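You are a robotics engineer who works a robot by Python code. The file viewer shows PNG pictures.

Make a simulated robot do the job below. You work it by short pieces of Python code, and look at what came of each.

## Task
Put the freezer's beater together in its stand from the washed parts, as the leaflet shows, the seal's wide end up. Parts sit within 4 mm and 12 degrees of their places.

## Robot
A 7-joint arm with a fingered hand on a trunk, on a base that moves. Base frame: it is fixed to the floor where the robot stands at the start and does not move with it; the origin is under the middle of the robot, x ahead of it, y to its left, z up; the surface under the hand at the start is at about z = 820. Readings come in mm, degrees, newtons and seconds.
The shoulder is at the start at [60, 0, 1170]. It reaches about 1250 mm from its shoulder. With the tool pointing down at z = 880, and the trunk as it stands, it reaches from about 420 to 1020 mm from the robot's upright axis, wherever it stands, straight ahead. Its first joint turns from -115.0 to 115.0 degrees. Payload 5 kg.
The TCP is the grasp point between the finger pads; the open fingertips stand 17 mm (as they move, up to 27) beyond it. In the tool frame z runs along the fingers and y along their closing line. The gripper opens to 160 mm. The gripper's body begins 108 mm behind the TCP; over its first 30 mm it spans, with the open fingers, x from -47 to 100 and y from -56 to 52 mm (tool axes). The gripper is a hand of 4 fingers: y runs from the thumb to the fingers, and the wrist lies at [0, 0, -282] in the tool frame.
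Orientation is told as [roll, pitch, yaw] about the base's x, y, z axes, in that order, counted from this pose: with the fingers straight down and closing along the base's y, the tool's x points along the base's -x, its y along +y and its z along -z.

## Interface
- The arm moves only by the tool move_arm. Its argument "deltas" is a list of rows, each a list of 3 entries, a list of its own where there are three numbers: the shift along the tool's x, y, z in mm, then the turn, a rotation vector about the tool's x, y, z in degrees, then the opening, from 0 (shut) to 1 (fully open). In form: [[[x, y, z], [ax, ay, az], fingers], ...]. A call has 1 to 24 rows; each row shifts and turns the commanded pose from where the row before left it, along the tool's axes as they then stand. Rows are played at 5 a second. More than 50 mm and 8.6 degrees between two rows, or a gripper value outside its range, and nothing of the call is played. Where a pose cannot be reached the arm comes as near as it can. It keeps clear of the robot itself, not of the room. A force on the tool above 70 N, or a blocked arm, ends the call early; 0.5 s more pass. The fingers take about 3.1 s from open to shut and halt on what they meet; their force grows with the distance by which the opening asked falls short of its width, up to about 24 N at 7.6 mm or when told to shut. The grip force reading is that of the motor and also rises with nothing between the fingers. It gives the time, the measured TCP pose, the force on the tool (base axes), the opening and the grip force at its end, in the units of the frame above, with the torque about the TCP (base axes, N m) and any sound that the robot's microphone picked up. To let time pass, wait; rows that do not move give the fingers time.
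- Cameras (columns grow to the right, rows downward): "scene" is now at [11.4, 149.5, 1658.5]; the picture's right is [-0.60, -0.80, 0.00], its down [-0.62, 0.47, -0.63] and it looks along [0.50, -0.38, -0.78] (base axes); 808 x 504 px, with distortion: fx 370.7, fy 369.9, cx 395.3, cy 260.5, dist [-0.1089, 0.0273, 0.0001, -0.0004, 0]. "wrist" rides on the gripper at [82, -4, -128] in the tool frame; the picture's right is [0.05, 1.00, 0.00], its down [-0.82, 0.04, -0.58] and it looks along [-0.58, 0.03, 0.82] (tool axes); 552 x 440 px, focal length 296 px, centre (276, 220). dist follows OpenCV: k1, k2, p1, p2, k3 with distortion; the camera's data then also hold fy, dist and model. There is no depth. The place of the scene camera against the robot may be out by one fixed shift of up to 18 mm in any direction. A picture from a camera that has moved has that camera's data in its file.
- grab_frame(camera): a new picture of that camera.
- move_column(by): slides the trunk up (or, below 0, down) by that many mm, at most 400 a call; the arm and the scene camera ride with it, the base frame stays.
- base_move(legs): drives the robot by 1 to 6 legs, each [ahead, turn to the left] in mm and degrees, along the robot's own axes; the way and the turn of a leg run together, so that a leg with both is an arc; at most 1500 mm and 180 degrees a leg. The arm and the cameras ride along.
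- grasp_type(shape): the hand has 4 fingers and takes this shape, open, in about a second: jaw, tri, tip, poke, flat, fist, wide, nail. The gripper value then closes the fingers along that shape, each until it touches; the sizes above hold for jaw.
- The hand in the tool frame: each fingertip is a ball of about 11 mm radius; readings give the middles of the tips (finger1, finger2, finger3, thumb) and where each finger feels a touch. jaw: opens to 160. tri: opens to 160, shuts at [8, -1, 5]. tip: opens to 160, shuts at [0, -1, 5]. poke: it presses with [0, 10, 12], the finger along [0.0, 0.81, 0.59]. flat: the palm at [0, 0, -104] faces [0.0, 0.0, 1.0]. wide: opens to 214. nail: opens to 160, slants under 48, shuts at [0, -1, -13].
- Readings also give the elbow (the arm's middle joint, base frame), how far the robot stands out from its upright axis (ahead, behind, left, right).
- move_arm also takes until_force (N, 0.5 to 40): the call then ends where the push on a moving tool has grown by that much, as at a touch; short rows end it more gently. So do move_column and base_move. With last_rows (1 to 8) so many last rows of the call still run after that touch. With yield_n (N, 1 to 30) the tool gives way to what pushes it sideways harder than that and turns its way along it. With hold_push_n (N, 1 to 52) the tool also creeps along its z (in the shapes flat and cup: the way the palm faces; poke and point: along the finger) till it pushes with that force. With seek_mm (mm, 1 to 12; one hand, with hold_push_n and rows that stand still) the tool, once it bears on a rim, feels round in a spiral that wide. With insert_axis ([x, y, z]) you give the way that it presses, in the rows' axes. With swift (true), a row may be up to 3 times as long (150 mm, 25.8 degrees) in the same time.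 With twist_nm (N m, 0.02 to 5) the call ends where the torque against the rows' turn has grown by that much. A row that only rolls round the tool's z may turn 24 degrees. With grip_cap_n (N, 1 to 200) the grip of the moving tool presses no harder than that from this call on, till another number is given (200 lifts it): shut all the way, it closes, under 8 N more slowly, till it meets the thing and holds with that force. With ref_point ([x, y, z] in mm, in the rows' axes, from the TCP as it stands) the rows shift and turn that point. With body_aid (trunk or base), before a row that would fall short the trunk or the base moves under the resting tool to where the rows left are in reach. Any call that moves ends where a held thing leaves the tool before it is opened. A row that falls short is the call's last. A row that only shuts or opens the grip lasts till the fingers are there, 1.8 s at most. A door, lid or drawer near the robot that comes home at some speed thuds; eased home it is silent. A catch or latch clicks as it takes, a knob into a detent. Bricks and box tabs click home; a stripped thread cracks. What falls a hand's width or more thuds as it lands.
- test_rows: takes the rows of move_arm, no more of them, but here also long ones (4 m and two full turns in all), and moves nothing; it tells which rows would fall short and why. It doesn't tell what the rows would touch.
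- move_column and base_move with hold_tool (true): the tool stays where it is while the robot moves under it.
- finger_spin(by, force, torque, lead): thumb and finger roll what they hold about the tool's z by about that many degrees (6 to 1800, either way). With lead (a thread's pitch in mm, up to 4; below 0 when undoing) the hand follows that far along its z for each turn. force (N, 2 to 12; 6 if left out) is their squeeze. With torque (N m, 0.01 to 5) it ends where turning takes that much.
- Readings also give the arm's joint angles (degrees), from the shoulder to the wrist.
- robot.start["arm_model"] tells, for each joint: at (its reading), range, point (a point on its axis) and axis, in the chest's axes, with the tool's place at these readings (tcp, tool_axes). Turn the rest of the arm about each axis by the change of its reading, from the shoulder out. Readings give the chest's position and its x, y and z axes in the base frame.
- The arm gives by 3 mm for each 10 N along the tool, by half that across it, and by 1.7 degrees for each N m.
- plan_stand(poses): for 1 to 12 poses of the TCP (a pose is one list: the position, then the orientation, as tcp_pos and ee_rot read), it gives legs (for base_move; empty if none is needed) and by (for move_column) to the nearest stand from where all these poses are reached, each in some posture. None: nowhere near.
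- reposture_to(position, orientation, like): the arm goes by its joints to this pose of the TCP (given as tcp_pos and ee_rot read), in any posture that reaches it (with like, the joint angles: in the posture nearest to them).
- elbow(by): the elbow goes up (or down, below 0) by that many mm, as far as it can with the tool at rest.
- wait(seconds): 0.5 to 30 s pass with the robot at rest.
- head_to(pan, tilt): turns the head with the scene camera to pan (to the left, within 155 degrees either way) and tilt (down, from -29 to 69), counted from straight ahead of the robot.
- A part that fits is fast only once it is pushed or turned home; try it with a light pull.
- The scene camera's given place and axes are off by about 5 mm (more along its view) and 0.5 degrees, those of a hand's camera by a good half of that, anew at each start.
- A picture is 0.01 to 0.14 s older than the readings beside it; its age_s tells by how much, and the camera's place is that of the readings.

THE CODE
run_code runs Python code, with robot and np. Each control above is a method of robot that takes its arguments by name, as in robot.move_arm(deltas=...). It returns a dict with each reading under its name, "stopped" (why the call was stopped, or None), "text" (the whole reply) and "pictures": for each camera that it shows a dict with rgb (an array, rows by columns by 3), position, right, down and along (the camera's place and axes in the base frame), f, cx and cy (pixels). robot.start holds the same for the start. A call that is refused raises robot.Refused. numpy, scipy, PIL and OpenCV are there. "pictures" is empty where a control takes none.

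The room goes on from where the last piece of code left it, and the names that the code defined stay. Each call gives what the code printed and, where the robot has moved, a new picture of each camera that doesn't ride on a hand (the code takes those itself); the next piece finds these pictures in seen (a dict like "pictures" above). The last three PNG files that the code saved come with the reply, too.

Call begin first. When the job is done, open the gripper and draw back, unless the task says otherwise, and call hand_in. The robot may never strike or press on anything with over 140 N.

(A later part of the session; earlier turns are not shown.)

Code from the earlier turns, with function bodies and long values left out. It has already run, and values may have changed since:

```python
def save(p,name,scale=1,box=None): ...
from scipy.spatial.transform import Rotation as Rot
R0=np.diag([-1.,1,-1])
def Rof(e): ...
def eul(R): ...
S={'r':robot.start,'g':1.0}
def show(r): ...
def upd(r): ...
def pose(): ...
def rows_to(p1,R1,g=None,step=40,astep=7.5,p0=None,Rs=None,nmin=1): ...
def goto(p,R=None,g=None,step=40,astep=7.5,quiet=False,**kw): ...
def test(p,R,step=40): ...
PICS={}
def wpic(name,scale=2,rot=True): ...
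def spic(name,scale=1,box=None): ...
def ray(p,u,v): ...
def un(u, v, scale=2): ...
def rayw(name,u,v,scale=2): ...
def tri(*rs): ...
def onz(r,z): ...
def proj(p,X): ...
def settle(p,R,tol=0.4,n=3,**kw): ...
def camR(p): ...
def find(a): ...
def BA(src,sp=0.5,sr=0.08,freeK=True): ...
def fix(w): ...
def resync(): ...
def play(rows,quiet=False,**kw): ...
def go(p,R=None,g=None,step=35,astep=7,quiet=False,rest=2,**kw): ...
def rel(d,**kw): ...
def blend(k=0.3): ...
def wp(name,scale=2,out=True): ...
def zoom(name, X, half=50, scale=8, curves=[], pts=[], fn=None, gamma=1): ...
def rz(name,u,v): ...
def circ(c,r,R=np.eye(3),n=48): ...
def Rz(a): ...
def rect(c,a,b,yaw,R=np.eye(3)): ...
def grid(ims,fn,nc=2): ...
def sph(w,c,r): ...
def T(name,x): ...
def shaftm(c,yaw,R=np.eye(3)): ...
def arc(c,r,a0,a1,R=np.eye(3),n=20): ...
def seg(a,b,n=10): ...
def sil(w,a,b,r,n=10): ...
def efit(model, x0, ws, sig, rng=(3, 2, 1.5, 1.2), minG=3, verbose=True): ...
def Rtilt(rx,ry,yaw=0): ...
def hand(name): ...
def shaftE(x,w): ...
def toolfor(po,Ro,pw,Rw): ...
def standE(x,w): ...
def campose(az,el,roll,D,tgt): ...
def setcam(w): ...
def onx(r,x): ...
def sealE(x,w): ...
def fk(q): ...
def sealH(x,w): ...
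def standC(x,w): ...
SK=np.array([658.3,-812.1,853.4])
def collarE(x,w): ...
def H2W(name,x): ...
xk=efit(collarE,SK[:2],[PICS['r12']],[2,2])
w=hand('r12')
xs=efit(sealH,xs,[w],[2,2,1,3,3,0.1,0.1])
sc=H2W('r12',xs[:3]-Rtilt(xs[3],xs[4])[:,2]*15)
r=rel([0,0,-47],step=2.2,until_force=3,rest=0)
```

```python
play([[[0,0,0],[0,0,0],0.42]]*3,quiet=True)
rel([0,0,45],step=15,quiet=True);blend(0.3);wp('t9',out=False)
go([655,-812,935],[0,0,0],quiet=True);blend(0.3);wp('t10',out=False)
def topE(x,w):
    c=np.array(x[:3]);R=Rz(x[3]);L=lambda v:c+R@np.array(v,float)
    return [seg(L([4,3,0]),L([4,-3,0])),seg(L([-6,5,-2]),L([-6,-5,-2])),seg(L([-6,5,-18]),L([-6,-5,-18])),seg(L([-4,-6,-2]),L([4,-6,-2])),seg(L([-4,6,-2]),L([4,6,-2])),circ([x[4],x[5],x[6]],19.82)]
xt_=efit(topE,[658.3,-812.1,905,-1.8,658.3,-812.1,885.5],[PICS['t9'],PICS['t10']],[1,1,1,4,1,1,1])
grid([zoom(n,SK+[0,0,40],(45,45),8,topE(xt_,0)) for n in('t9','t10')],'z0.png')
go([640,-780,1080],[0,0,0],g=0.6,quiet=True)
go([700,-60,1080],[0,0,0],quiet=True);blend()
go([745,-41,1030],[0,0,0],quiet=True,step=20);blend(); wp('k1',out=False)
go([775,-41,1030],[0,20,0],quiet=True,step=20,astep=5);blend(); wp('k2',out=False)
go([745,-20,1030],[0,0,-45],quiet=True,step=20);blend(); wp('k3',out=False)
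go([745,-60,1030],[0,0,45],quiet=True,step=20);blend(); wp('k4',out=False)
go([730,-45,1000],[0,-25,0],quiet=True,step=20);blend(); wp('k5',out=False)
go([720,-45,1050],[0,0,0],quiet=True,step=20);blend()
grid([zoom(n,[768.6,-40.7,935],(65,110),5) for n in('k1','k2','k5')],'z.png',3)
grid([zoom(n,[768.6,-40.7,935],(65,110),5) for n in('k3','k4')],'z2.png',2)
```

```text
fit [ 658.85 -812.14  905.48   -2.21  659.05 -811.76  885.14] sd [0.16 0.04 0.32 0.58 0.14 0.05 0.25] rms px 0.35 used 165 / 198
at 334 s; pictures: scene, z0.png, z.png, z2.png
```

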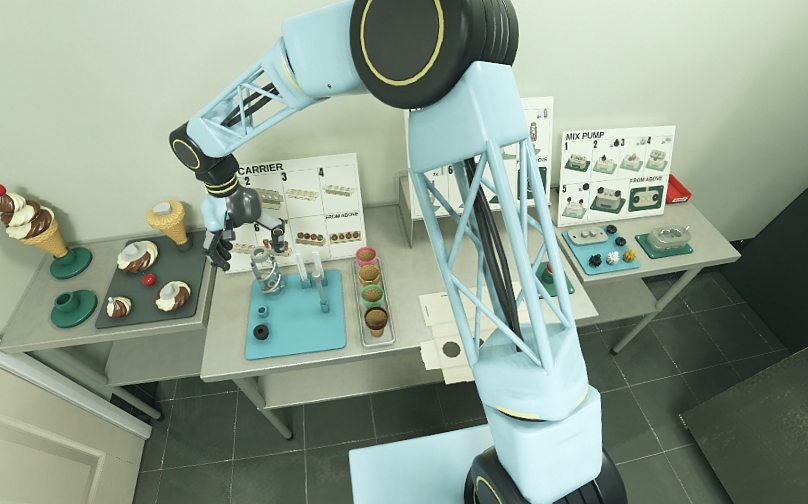

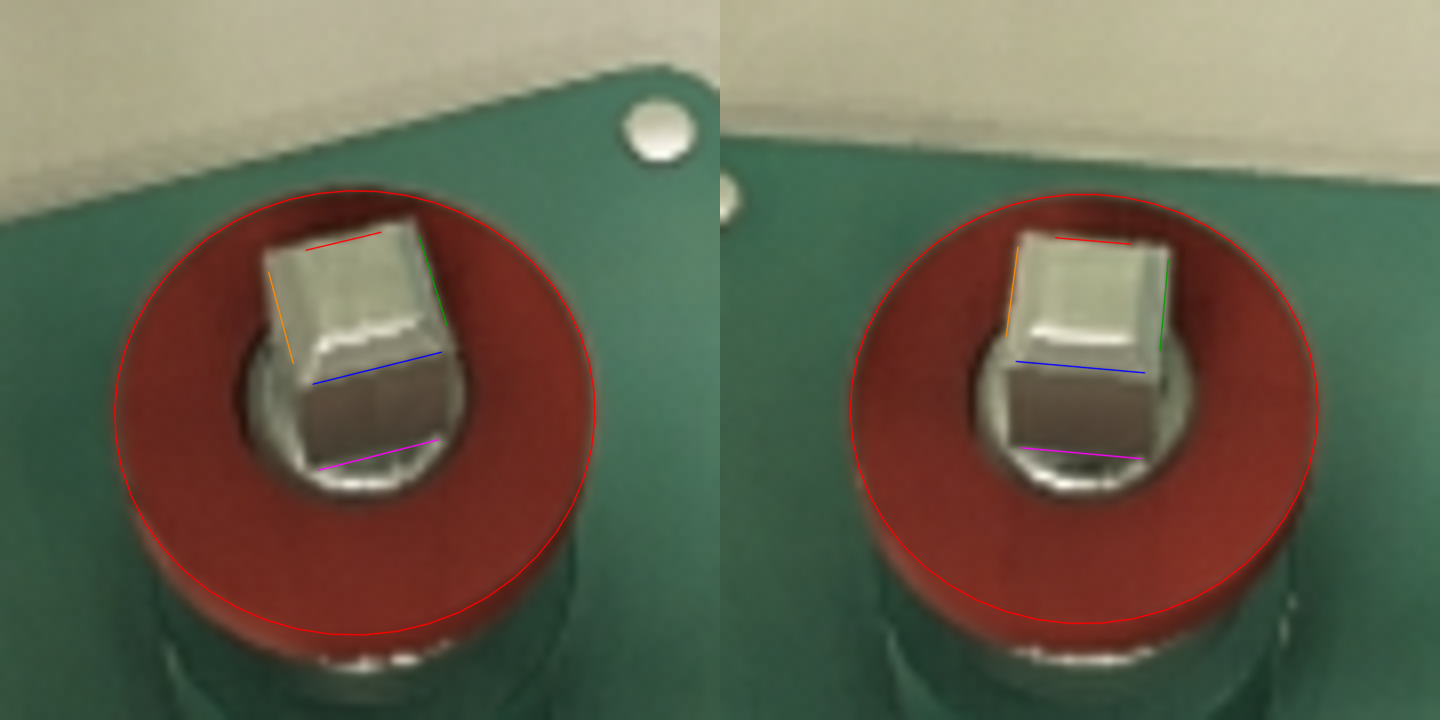

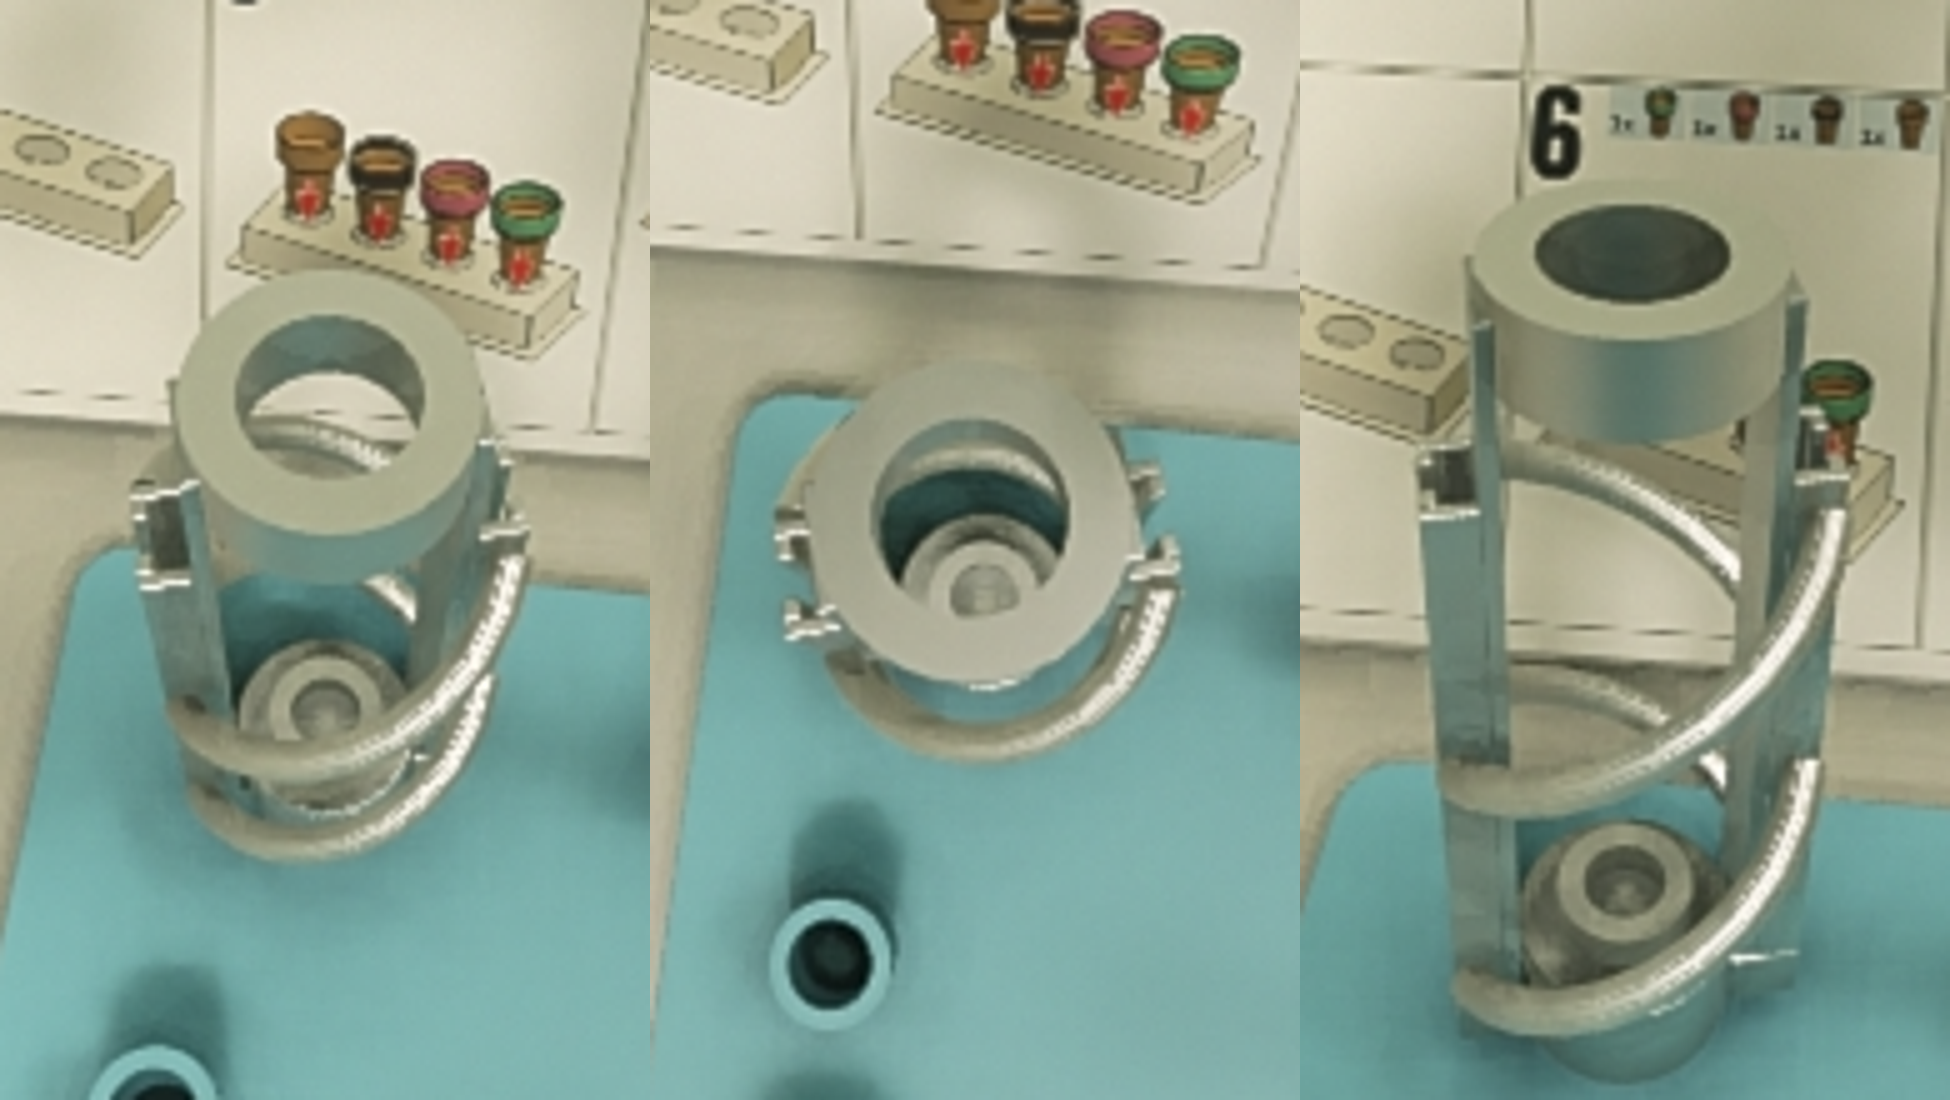

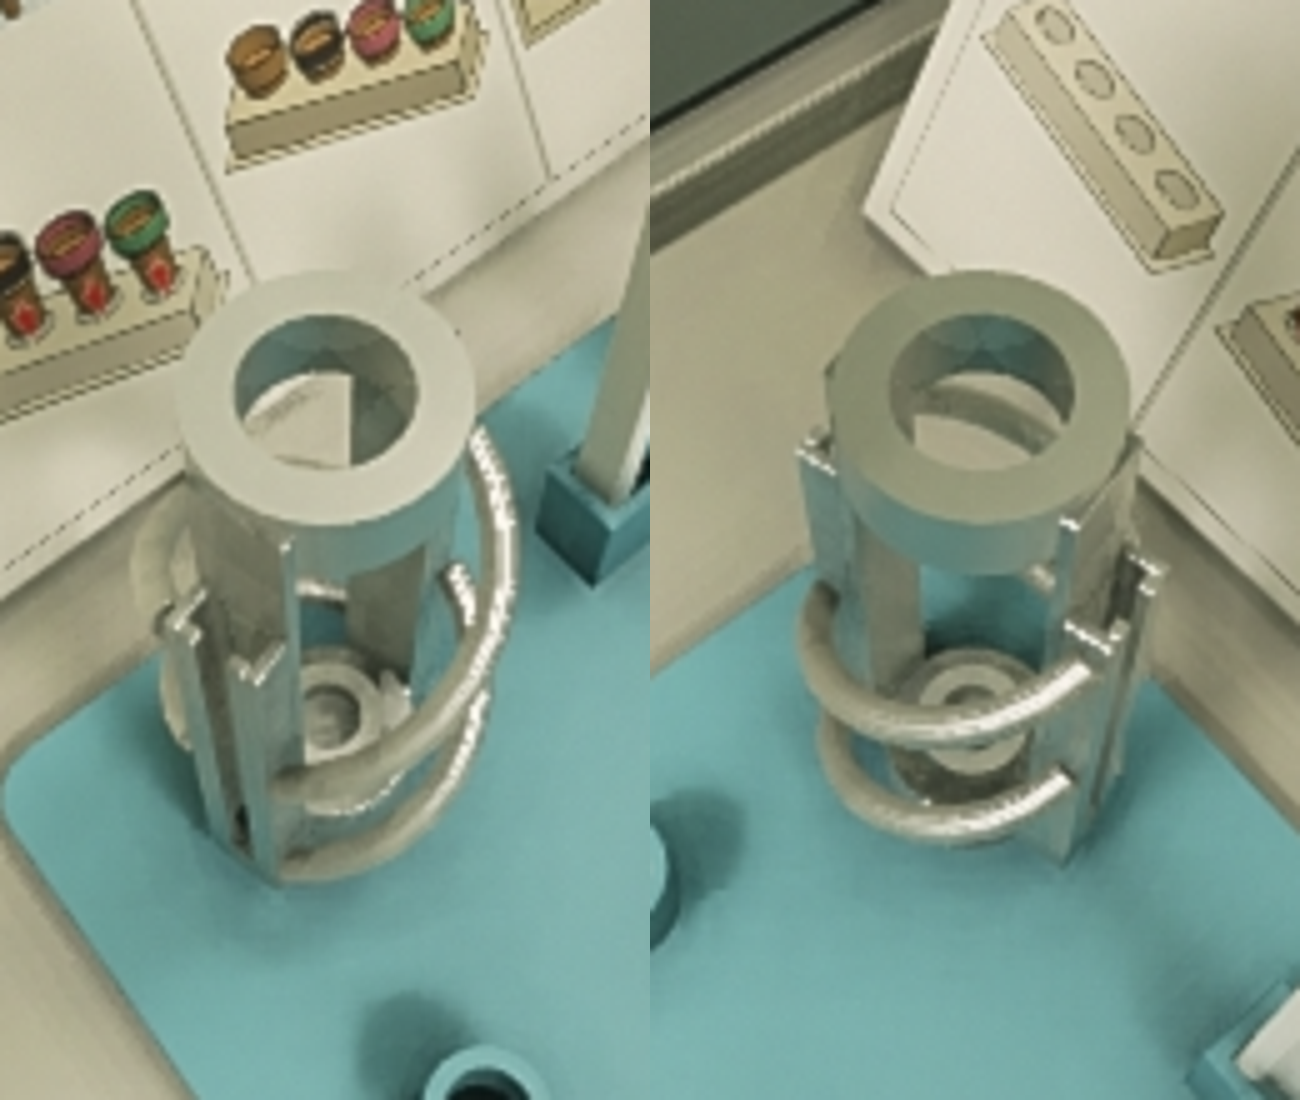

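```python
KS=['k1','k2','k3','k4','k5']
def ringE(x,w):
    c=np.array(x[:3]);d=w['position']-c;a=np.degrees(np.arctan2(d[1],d[0]))
    return [circ(c,x[3],n=40),circ(c,x[4],n=30),arc(c-[0,0,x[5]],x[3],a-30,a+30,n=10)]
xg=efit(ringE,[768.6,-40.7,988,20,12.3,15],[PICS[n] for n in KS],[2,2,2,1,1,3])
def hubE(x,w):
    c=np.array(x[:3]);d=w['position']-c;a=np.degrees(np.arctan2(d[1],d[0]))
    return [arc(c,x[3],a+90,a+270,n=20),circ(c,x[4],n=24)]
xh=efit(hubE,[768.6,-40.7,858,11,6.5],[PICS[n] for n in KS+['h1']],[2,2,2,1,1])
grid([zoom(n,[768.6,-40.7,965],(50,42),8,ringE(xg,PICS[n])) for n in('k1','k2','k3','k4')],'z.png',2)
grid([zoom(n,[768.6,-40.7,965],(50,42),8) for n in('k5',)]+[zoom('h1',[768.6,-40.7,850],(50,42),8,hubE(xh,PICS['h1']))],'z2.png',2)
```

```text
fit [767.87 -40.84 987.81  21.3   13.09  15.63] sd [0.04 0.03 0.06 0.03 0.03 0.11] rms px 0.35 used 366 / 410
fit [768.04 -40.86 858.68  11.9    7.19] sd [0.08 0.04 0.14 0.05 0.04] rms px 0.36 used 234 / 270
at 334 s; pictures: z.png, z2.png
```

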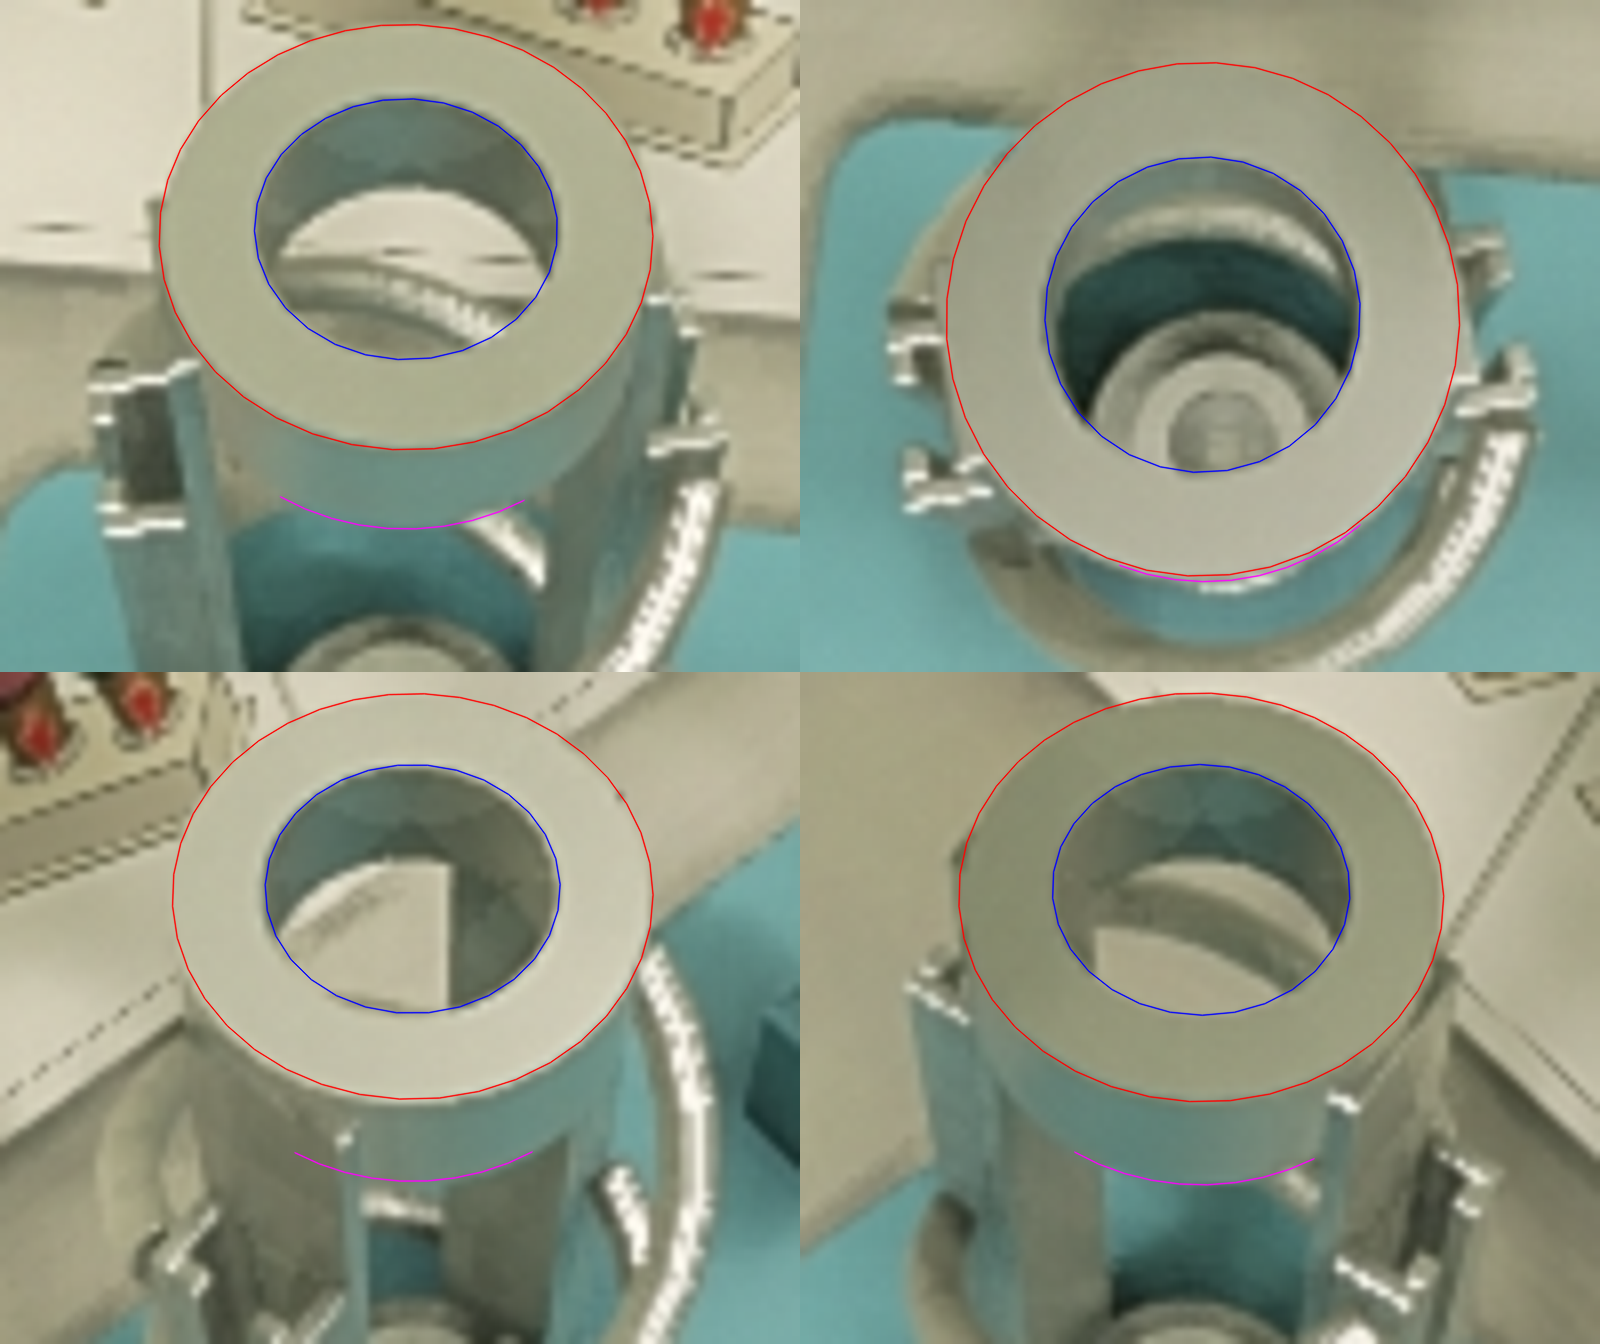

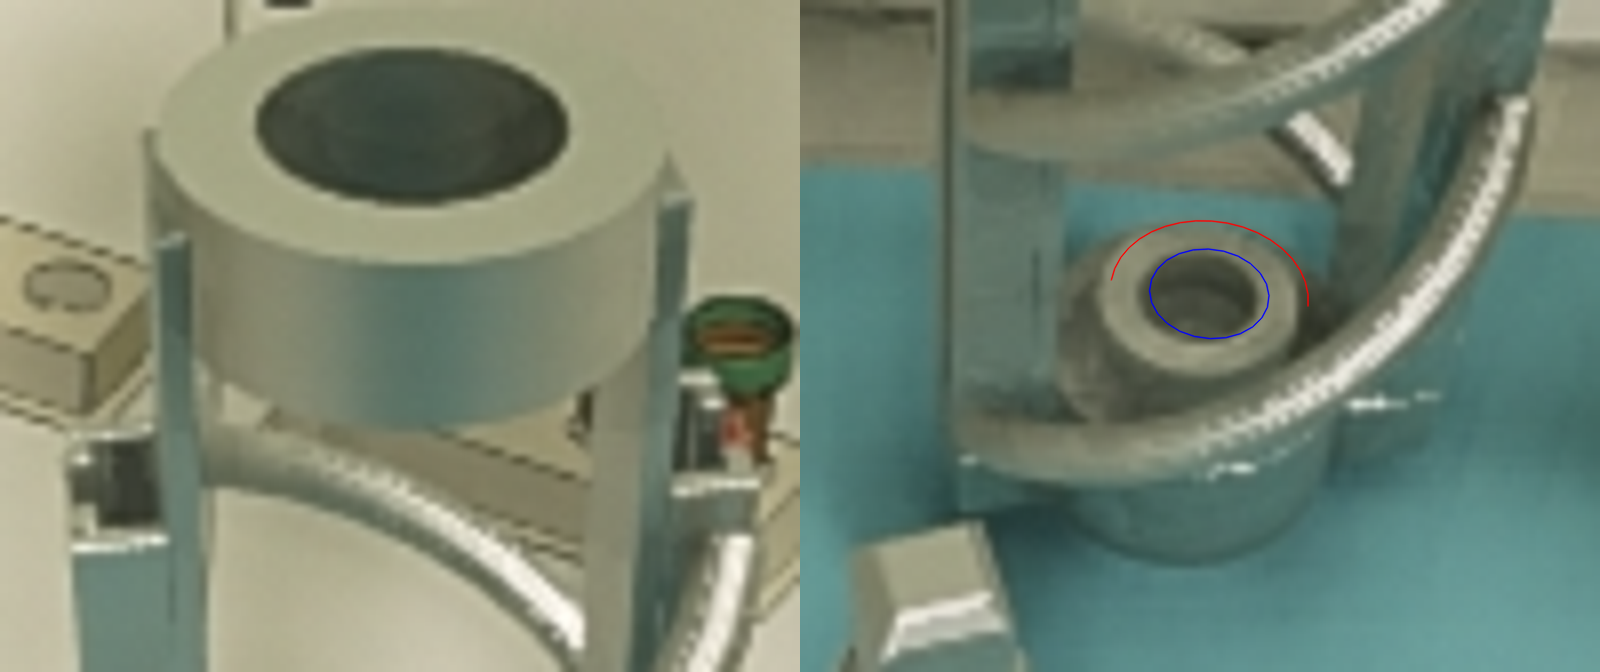

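```python
cc=np.array([767.9,-40.85,987.8])
Pn={'Lnear':[('k1',103,532),('k2',105,508),('k5',72,550),('k4',108,316)],
'Rnear':[('k1',727,442),('k2',736,402),('k5',758,487),('k4',610,636)],
'Lfar':[('k2',88,305),('k1',92,365),('k5',68,440),('k3',155,585)],
'Rfar':[('k2',703,232),('k5',728,372),('k4',700,502)],
'Lback':[('k1',170,378),('k5',160,245),('k3',345,470)],
'Rback':[('k5',690,200),('k4',558,433)],
'Lnear_in':[('k1',183,525),('k5',165,545),('k2',165,497)],
'Rnear_in':[('k1',650,452),('k5',675,492),('k4',538,594)]}
Q={}
for k,v in Pn.items():
    X,e=tri(*[rz(*a) for a in v]);Q[k]=X;print(k,(X-cc).round(1),e)
d=Q['Lnear']-Q['Rnear'];yaw=np.degrees(np.arctan2(d[1],d[0]))-90;print(yaw)
d=Q['Lback']-Q['Rback'];print(np.degrees(np.arctan2(d[1],d[0]))-90)
for k in Q: print(k,(Rz(-yaw)@(Q[k]-cc)).round(1))
```

```text
Lnear [-15.1  27.8 -34.9] [0.4, 0.8, 0.2, 0.6]
Rnear [ -2.1 -31.7 -34.9] [0.0, 0.3, 0.2, 0.3]
Lfar [  3.7  31.6 -37.6] [0.8, 0.5, 0.2, 1.0]
Rfar [ 13.8 -28.7 -33.8] [0.7, 1.3, 0.6]
Lback [-13.2  19.2  -4.7] [0.2, 0.4, 0.3]
Rback [ -3.3 -23.4  -4.2] [0.2, 0.2]
Lnear_in [-14.   20.8 -34.5] [0.6, 1.2, 1.8]
Rnear_in [ -3.8 -24.2 -34.6] [0.1, 0.1, 0.1]
12.324727434137372
13.05340177079006
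Lnear [ -8.8  30.3 -34.9]
Rnear [ -8.8 -30.6 -34.9]
Lfar [ 10.4  30.1 -37.6]
Rfar [  7.3 -31.  -33.8]
Lback [-8.8 21.6 -4.7]
Rback [ -8.2 -22.2  -4.2]
Lnear_in [ -9.2  23.4 -34.5]
Rnear_in [ -8.9 -22.9 -34.6]
at 334 s; pictures: none, as the robot has not moved
```

```python
upd(robot.grasp_type(shape='tip'));S['g']=1
go([767.9,-40.85,1045],[0,0,12.5],g=0.42,quiet=True,rest=4);blend(0.4)
go([767.9,-40.85,1005],step=10,until_force=3);blend(0.4);wp('k6',out=False)
x=efit(ringE,xg,[PICS['k6']],[2,2,0.5,.01,.01,.01]);d=x[:3]-PICS['k6']['T'][0];print(d)
r=rel(d+[0,0,-8],step=6,until_force=3);wp('k7',out=False)
x=efit(ringE,xg,[PICS['k7']],[2,2,0.5,.01,.01,.01]);d=x[:3]-PICS['k7']['T'][0];print(d)
zoom('k7',x[:3]-[0,0,50],(90,100),5,ringE(x,PICS['k7']),fn='z.png')
```

```text
{'t': 338.7, 'tcp_pos': [767.5, -40.2, 1005.3], 'ee_rot': [0.2, -0.2, 12.3], 'contact_force': [-1.0, 0.6, 0.1], 'ft_torque': [0.01, 0.0, 0.02], 'finger_gap': 67.0, 'grip_force': 0.0, 'joint angles': [-11.3, 43.4, 34.5, 88.6, -27.8, 56.4, -49.6]} STOP: None
   cmd [ 767.9  -40.8 1005. ] [ 0.1 -0.1 12.4]
fit [768.36 -40.74 988.45  21.3   13.09  15.64] sd [0.11 0.05 0.22 0.01 0.01 0.01] rms px 0.3 used 77 / 82
[  1.43166534  -0.60976363 -16.60068623]
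{'t': 340.4, 'tcp_pos': [769.4, -41.5, 981.1], 'ee_rot': [0.2, -0.3, 12.3], 'contact_force': [-0.3, 0.6, -0.1], 'ft_torque': [0.02, -0.02, 0.02], 'finger_gap': 67.0, 'grip_force': 0.1, 'joint angles': [-11.7, 45.1, 33.6, 89.0, -28.7, 54.3, -49.2]} STOP: None
   cmd [769.2 -41.2 980.5] [ 0.1 -0.1 12.4]
fit [768.79 -40.78 988.99  21.29  13.09  15.64] sd [0.1  0.04 0.17 0.01 0.01 0.01] rms px 0.26 used 77 / 82
[-1.00707286  0.32522475  8.35818711]
at 340 s; pictures: scene, z.png
```

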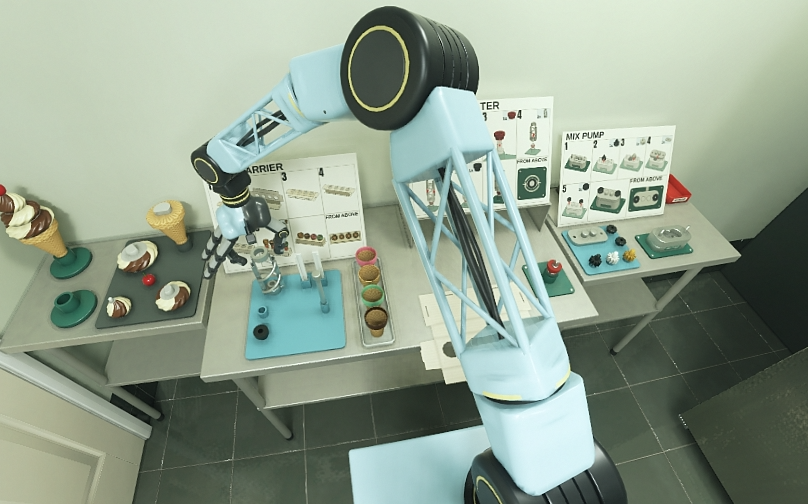

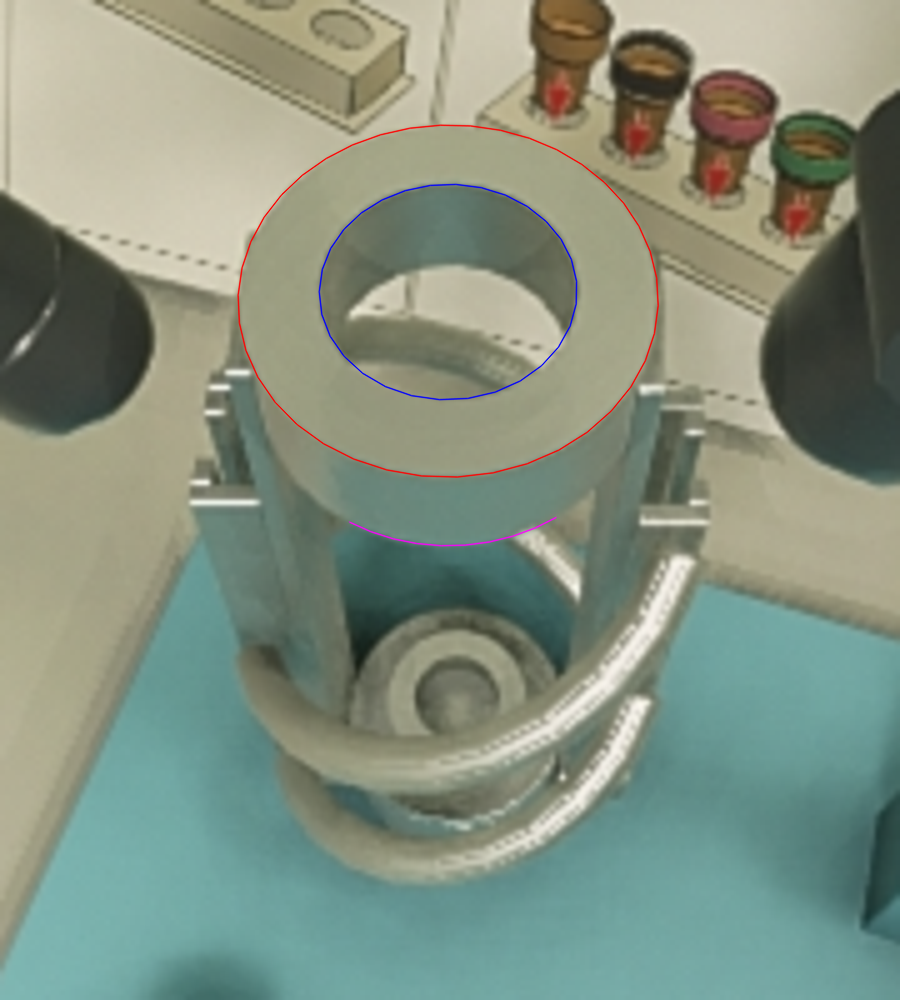

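```python
rel([-0.8,0.2,0],quiet=True)
r=play([[[0,0,0],[0,0,0],0.31]]*2+[[[0,0,0],[0,0,0],0.0]]*4,grip_cap_n=24); print(r['fingertips'],r.get('touch'))
wp('k8',out=False)
r=rel([0,0,12],step=3,rest=4);print(r['mean force'],r.get('touch'));wp('k9',out=False)
def cageE(x,w):
    c=np.array(x[:3]);R=Rtilt(x[3],x[4],x[5]);L=lambda v:c+R@np.array(v,float)
    return [arc(c,21.3,-60,60,R),arc(c,21.3,120,240,R),circ(c,13.09,R,30),arc(L([0,0,-15.63]),21.3,150,210,R,10),
      arc(L([0,0,-129.1]),11.9,-100,100,R,24),circ(L([0,0,-129.1]),7.19,R,24),
      seg(L([-8.8,30.5,-38]),L([-8.8,30.5,-70])),seg(L([-8.8,24,-35]),L([-8.8,30,-35]),5),seg(L([-8.8,-24,-35]),L([-8.8,-30,-35]),5)]
ims=[]
for n in('k7','k8','k9'):
    w=hand(n);xq=efit(cageE,[0,0,8,0,0,0],[w],[2,2,1,2,2,2],rng=(4,3,2,1.2));ims.append(zoom(n+'H',[0,0,-40],(60,90),5,cageE(xq,w)))
grid(ims,'z.png',3)
```

```text
{'t': 343.8, 'tcp_pos': [768.4, -40.2, 979.5], 'ee_rot': [0.3, -0.2, 12.3], 'contact_force': [1.1, 0.4, 0.0], 'ft_torque': [0.0, 0.03, 0.0], 'finger_gap': 41.7, 'grip_force': 23.6, 'joint angles': [-11.7, 45.0, 33.6, 89.1, -28.6, 54.3, -49.1]} STOP: None
   cmd [768.4 -41.  980.5] [ 0.1 -0.1 12.4]
[[29.5, 98.8, 2.9], [-0.5, 29.3, 3.9], [-29.5, 98.0, 3.4], [-0.2, -32.6, 3.0]] [None, [0.1, 21.8, 4.3], None, [-0.1, -22.5, 3.5]]
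{'t': 345.5, 'tcp_pos': [769.1, -40.4, 992.2], 'ee_rot': [0.2, -0.2, 12.3], 'contact_force': [0.4, -0.4, -5.5], 'ft_torque': [-0.02, 0.01, 0.02], 'finger_gap': 41.1, 'grip_force': 24.3, 'joint angles': [-11.6, 44.3, 33.9, 88.8, -28.1, 55.3, -49.5]} STOP: None
   cmd [768.4 -41.  992.5] [ 0.1 -0.1 12.4]
[0.04, 0.08, -6.45] [None, [-0.4, 22.2, 6.2], None, [-0.5, -23.4, 3.9]]
fit [-0.9   0.57  8.41 -0.24  0.18 -0.15] sd [0.09 0.04 0.15 0.03 0.03 0.2 ] rms px 0.22 used 142 / 150
fit [-0.2  -0.33  8.24 -0.26  0.23 -0.52] sd [0.09 0.04 0.15 0.03 0.03 0.18] rms px 0.19 used 141 / 150
fit [-0.34 -0.17  8.02 -0.47  0.03 -0.55] sd [0.09 0.04 0.16 0.03 0.03 0.24] rms px 0.25 used 144 / 150
at 346 s; pictures: scene, z.png
```

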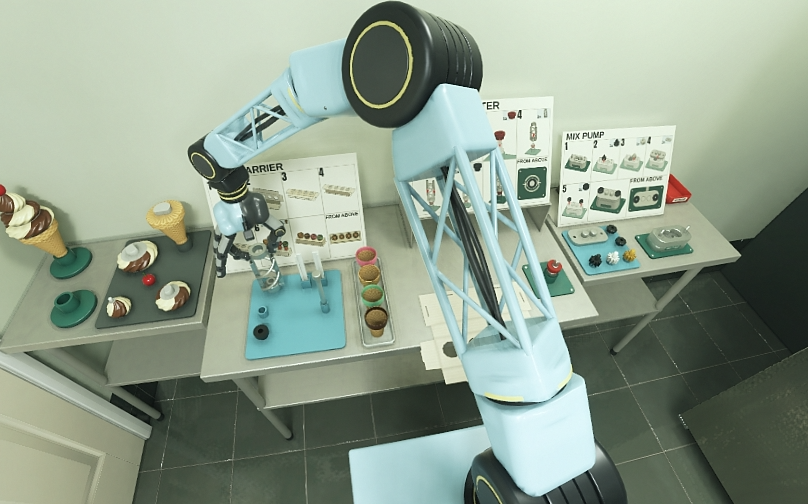

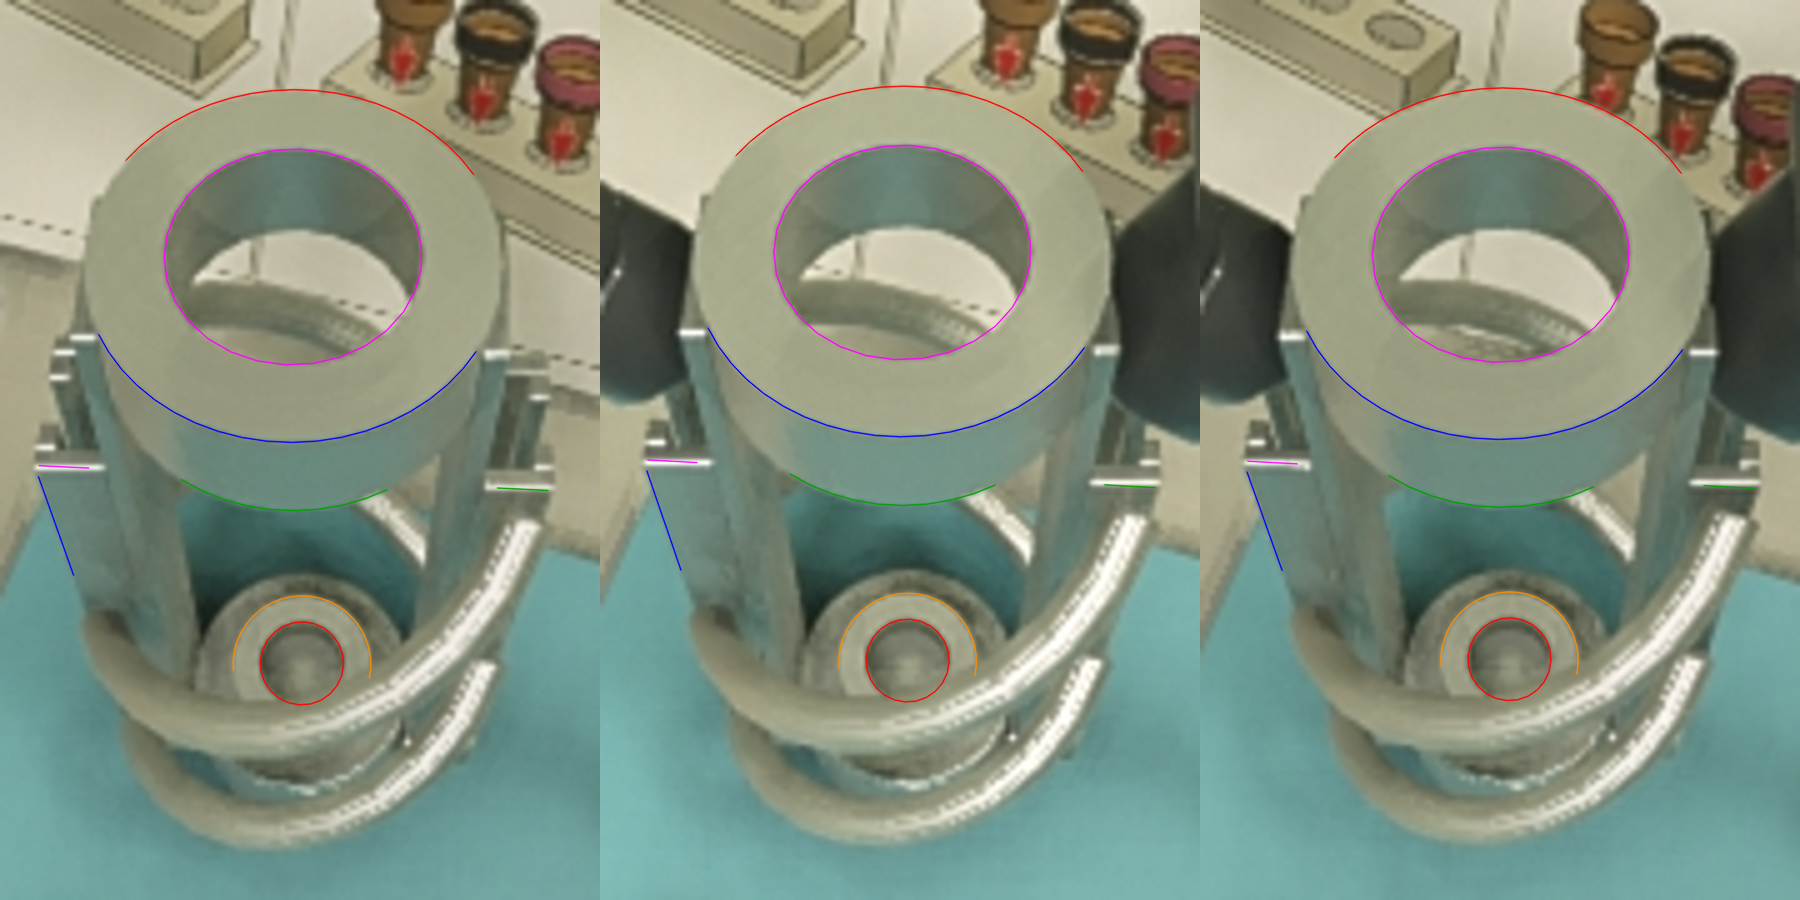

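```python
go([768,-41,1175],step=15,quiet=True)
go([690,-400,1175],[0,0,5],step=20,quiet=True);blend()
go([658.7,-812.1,1150],[0,0,-1.5],step=20,quiet=True);blend()
r=go([658.7,-812.1,1085],step=12,rest=4);blend(0.4);print(r['mean force'],r.get('touch'))
wp('k10');w=hand('k10');xq=efit(cageE,xq,[w],[2,2,1,2,2,2],rng=(4,3,2,1.2))
zoom('k10',SK+[0,0,60],(50,60),8,[circ([659,-811.8,885.3],19.82),circ(SK,19.85),circ([658.7,-812.1,865.6],15.85)],fn='z.png')
```

```text
{'t': 359.8, 'tcp_pos': [659.8, -812.6, 1085.1], 'ee_rot': [-0.1, 0.1, -1.5], 'contact_force': [0.4, 0.3, -6.9], 'ft_torque': [0.04, 0.02, -0.01], 'finger_gap': 41.0, 'grip_force': 24.2, 'joint angles': [51.9, 25.2, 22.3, 103.2, -11.9, 54.0, -114.2]} STOP: None
   cmd [ 658.7 -812.1 1085. ] [-0.   0.  -1.5]
[-0.11, 0.14, -6.88] [None, [0.0, 21.8, 6.4], None, [-0.7, -23.0, 3.3]]
fit [-0.08  0.08  7.36 -0.78  0.18 -0.13] sd [0.08 0.03 0.13 0.03 0.03 0.15] rms px 0.17 used 143 / 150
at 360 s; pictures: scene, k10.png, z.png
```

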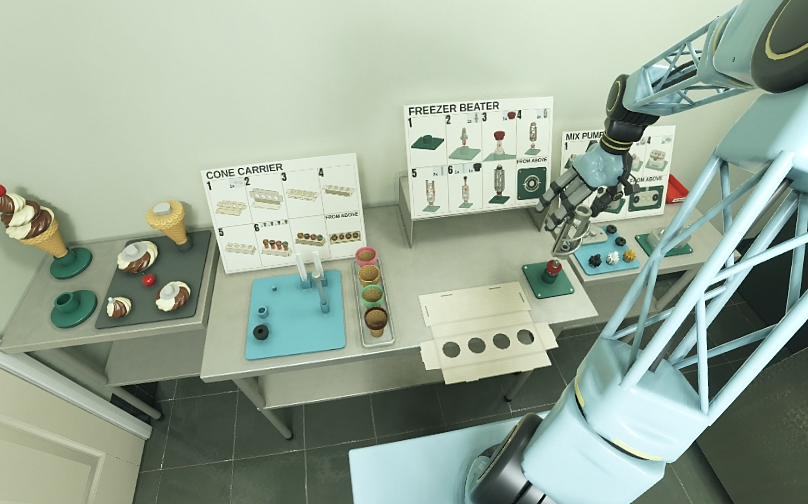

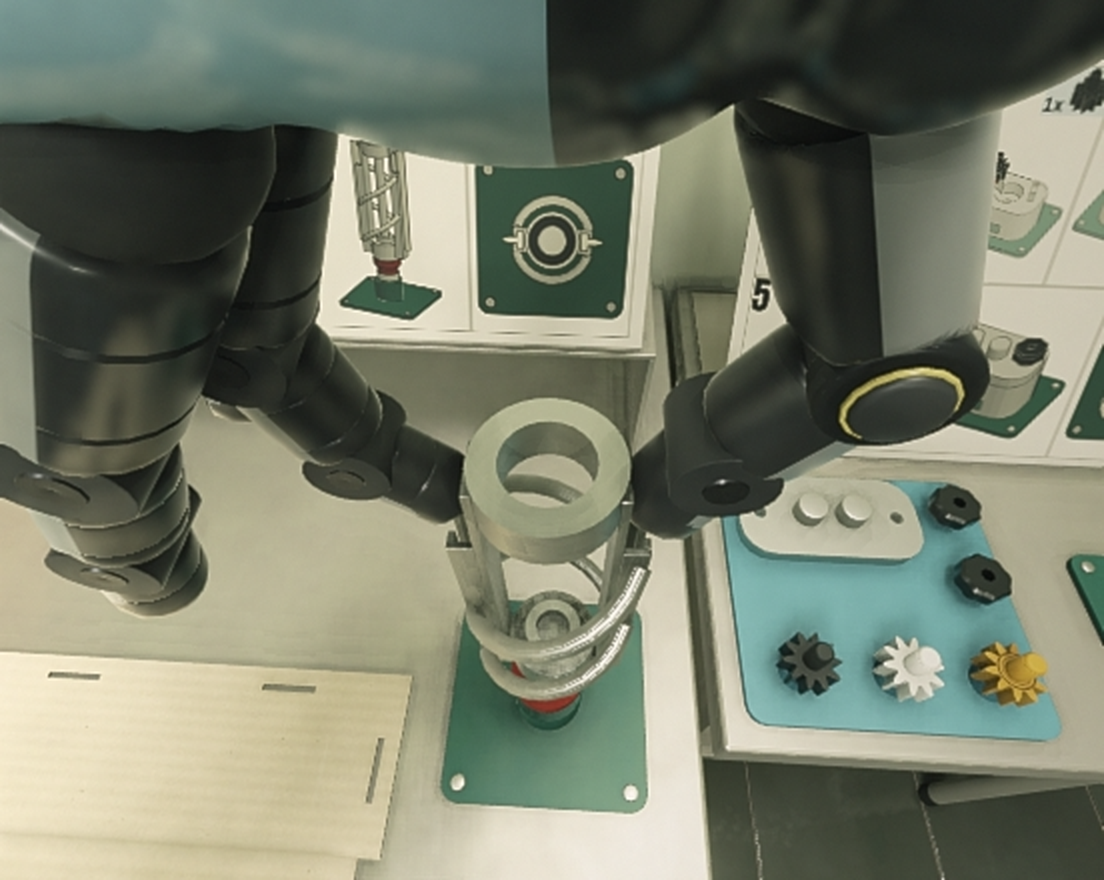

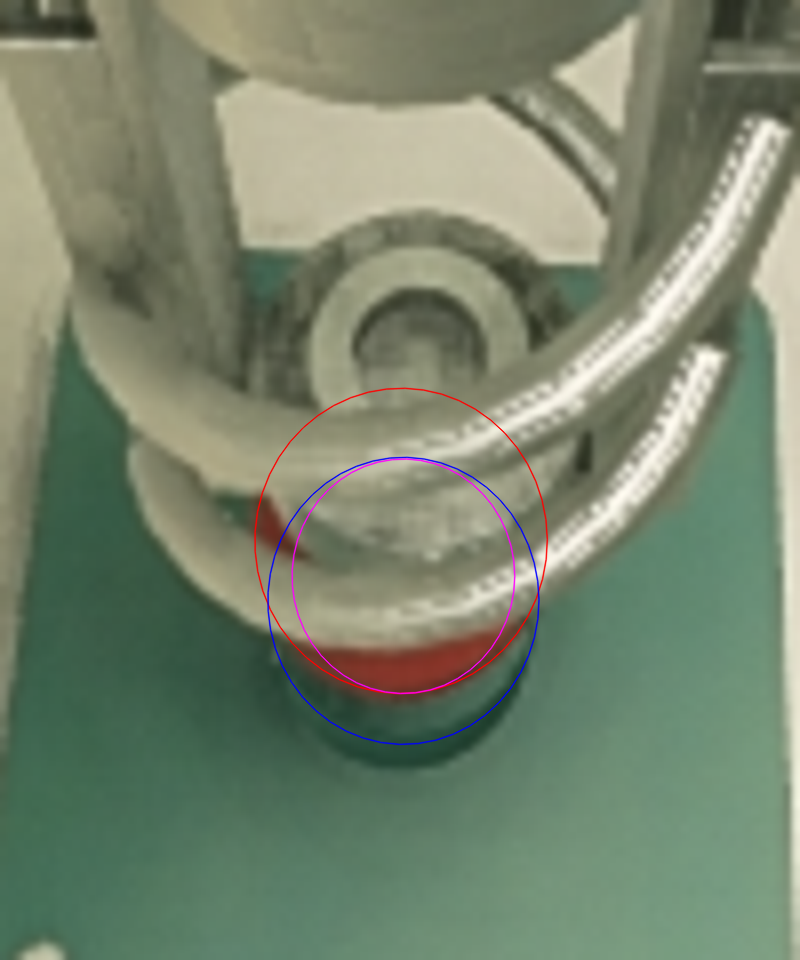

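```python
def plateE(x,w,sides='FLR'):
    c=np.array([x[0],x[1],x[2]]);R=Rz(x[3]);h=x[4];L=lambda v:c+R@np.array(v,float)
    return [circ(L([sx*50,sy*50,1.0]),x[5],n=16) for sx in (-1,) for sy in(-1,1)]+[seg(L([-50,h,0]),L([-5,h,0])),seg(L([-50,-h,0]),L([-5,-h,0])),seg(L([-h,-48,0]),L([-h,48,0]),16)]
xp=efit(plateE,[658.3,-812.1,826.5,-1.6,60,3.7],[PICS[n] for n in('t1','t2','t5','t10','k10')],[1,1,2,1,1,1])
Ro=Rtilt(*xq[3:6]);bot=xq[:3]-Ro[:,2]*160
p,R=toolfor(bot,Ro,[658.8,-812.1,912],Rz(-2.1))
r=go(p,R,step=6,until_force=3,rest=3)
def cagecheck(n):
    global xq
    wp(n,out=False);w=hand(n);xq=efit(cageE,xq,[w],[2,2,1,2,2,2],verbose=False)
    y=efit(plateE,xp,[PICS[n]],[2,2,.01,.5,.01,.01],verbose=False)
    b=H2W(n,xq[:3]-Rtilt(*xq[3:6])[:,2]*160);Rw=PICS[n]['T'][1]@R0.T@Rtilt(*xq[3:6])
    print('in hand',xq.round(2),'bottom',b.round(2),'plate',y[:2].round(2),'offset',(b[:2]-y[:2]).round(2),'rot',Rot.from_matrix(Rw).as_euler('xyz',degrees=True).round(2))
    return y,b
y,b=cagecheck('k11')
zoom('k11',SK+[0,0,20],(70,60),7,plateE(y,0)+[circ([y[0],y[1],885.3],19.82)],fn='z.png')
```

```text
fit [ 658.53 -811.97  824.13   -1.49   60.3     3.86] sd [0.03 0.03 0.11 0.04 0.03 0.03] rms px 0.47 used 326 / 350
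{'t': 361.6, 'tcp_pos': [659.0, -811.9, 1063.2], 'ee_rot': [0.7, 0.0, -1.9], 'contact_force': [1.0, -0.4, -6.6], 'ft_torque': [0.05, -0.01, 0.03], 'finger_gap': 41.0, 'grip_force': 24.1, 'joint angles': [52.2, 26.5, 22.2, 104.1, -11.5, 51.9, -114.3]} STOP: None
   cmd [ 658.9 -812.1 1064.6] [ 0.8 -0.2 -2. ]
in hand [-0.08  0.09  7.34 -0.81  0.15 -0.13] bottom [ 658.42 -812.87  911.38] plate [ 658.55 -811.73] offset [-0.13 -1.14] rot [-0.11  0.09 -2.03]
at 362 s; pictures: scene, z.png
```

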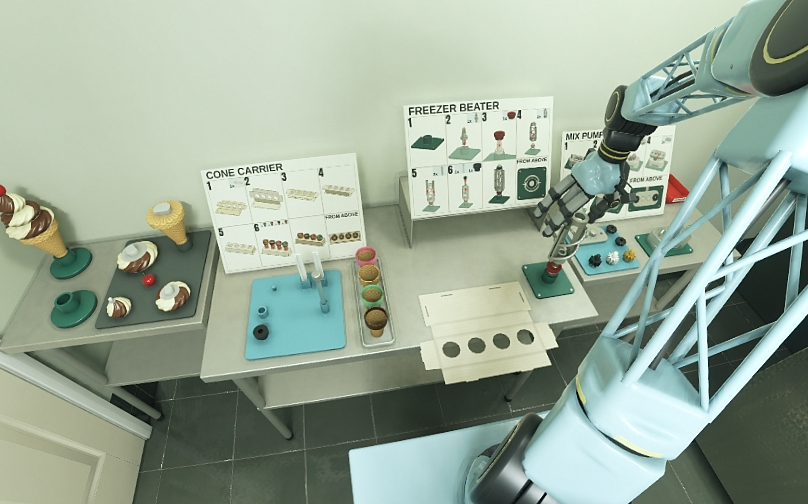

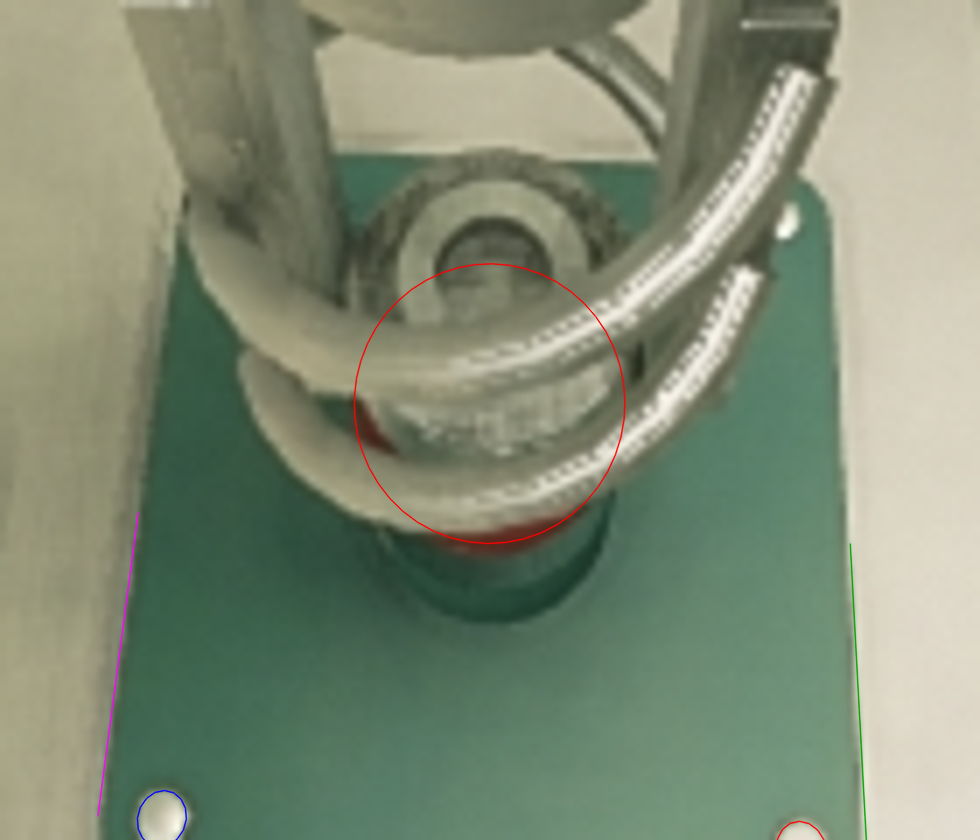

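```python
rel([0.4,1.0,0],quiet=True)
r=rel([0,0,-30],step=1.5,until_force=4,rest=0)
r=upd(robot.wait(seconds=0.5));print(r['tcp_pos'],r['mean force'])
y,b=cagecheck('k12')
```

```text
{'t': 366.6, 'tcp_pos': [657.1, -812.8, 1040.4], 'ee_rot': [0.7, 0.0, -1.9], 'contact_force': [-0.8, -0.2, -4.7], 'ft_torque': [0.05, 0.0, 0.02], 'finger_gap': 41.0, 'grip_force': 23.9, 'joint angles': [51.7, 28.1, 21.6, 105.2, -12.4, 49.3, -113.5]} STOP: stopped in row 19: the force on the tool changed by as much as was asked; the commanded pose now lies on the row's line, as far along as the tool got
   cmd [ 657.1 -812.8 1040.4] [ 0.7  0.  -1.9]
[657.2, -812.8, 1040.4] [-0.13, -0.11, -4.32]
in hand [-0.05  0.05  7.36 -0.78  0.15 -0.24] bottom [ 657.03 -812.42  887.87] plate [ 657.58 -812.69] offset [-0.55  0.26] rot [-0.16  0.   -2.15]
at 367 s; pictures: scene
```

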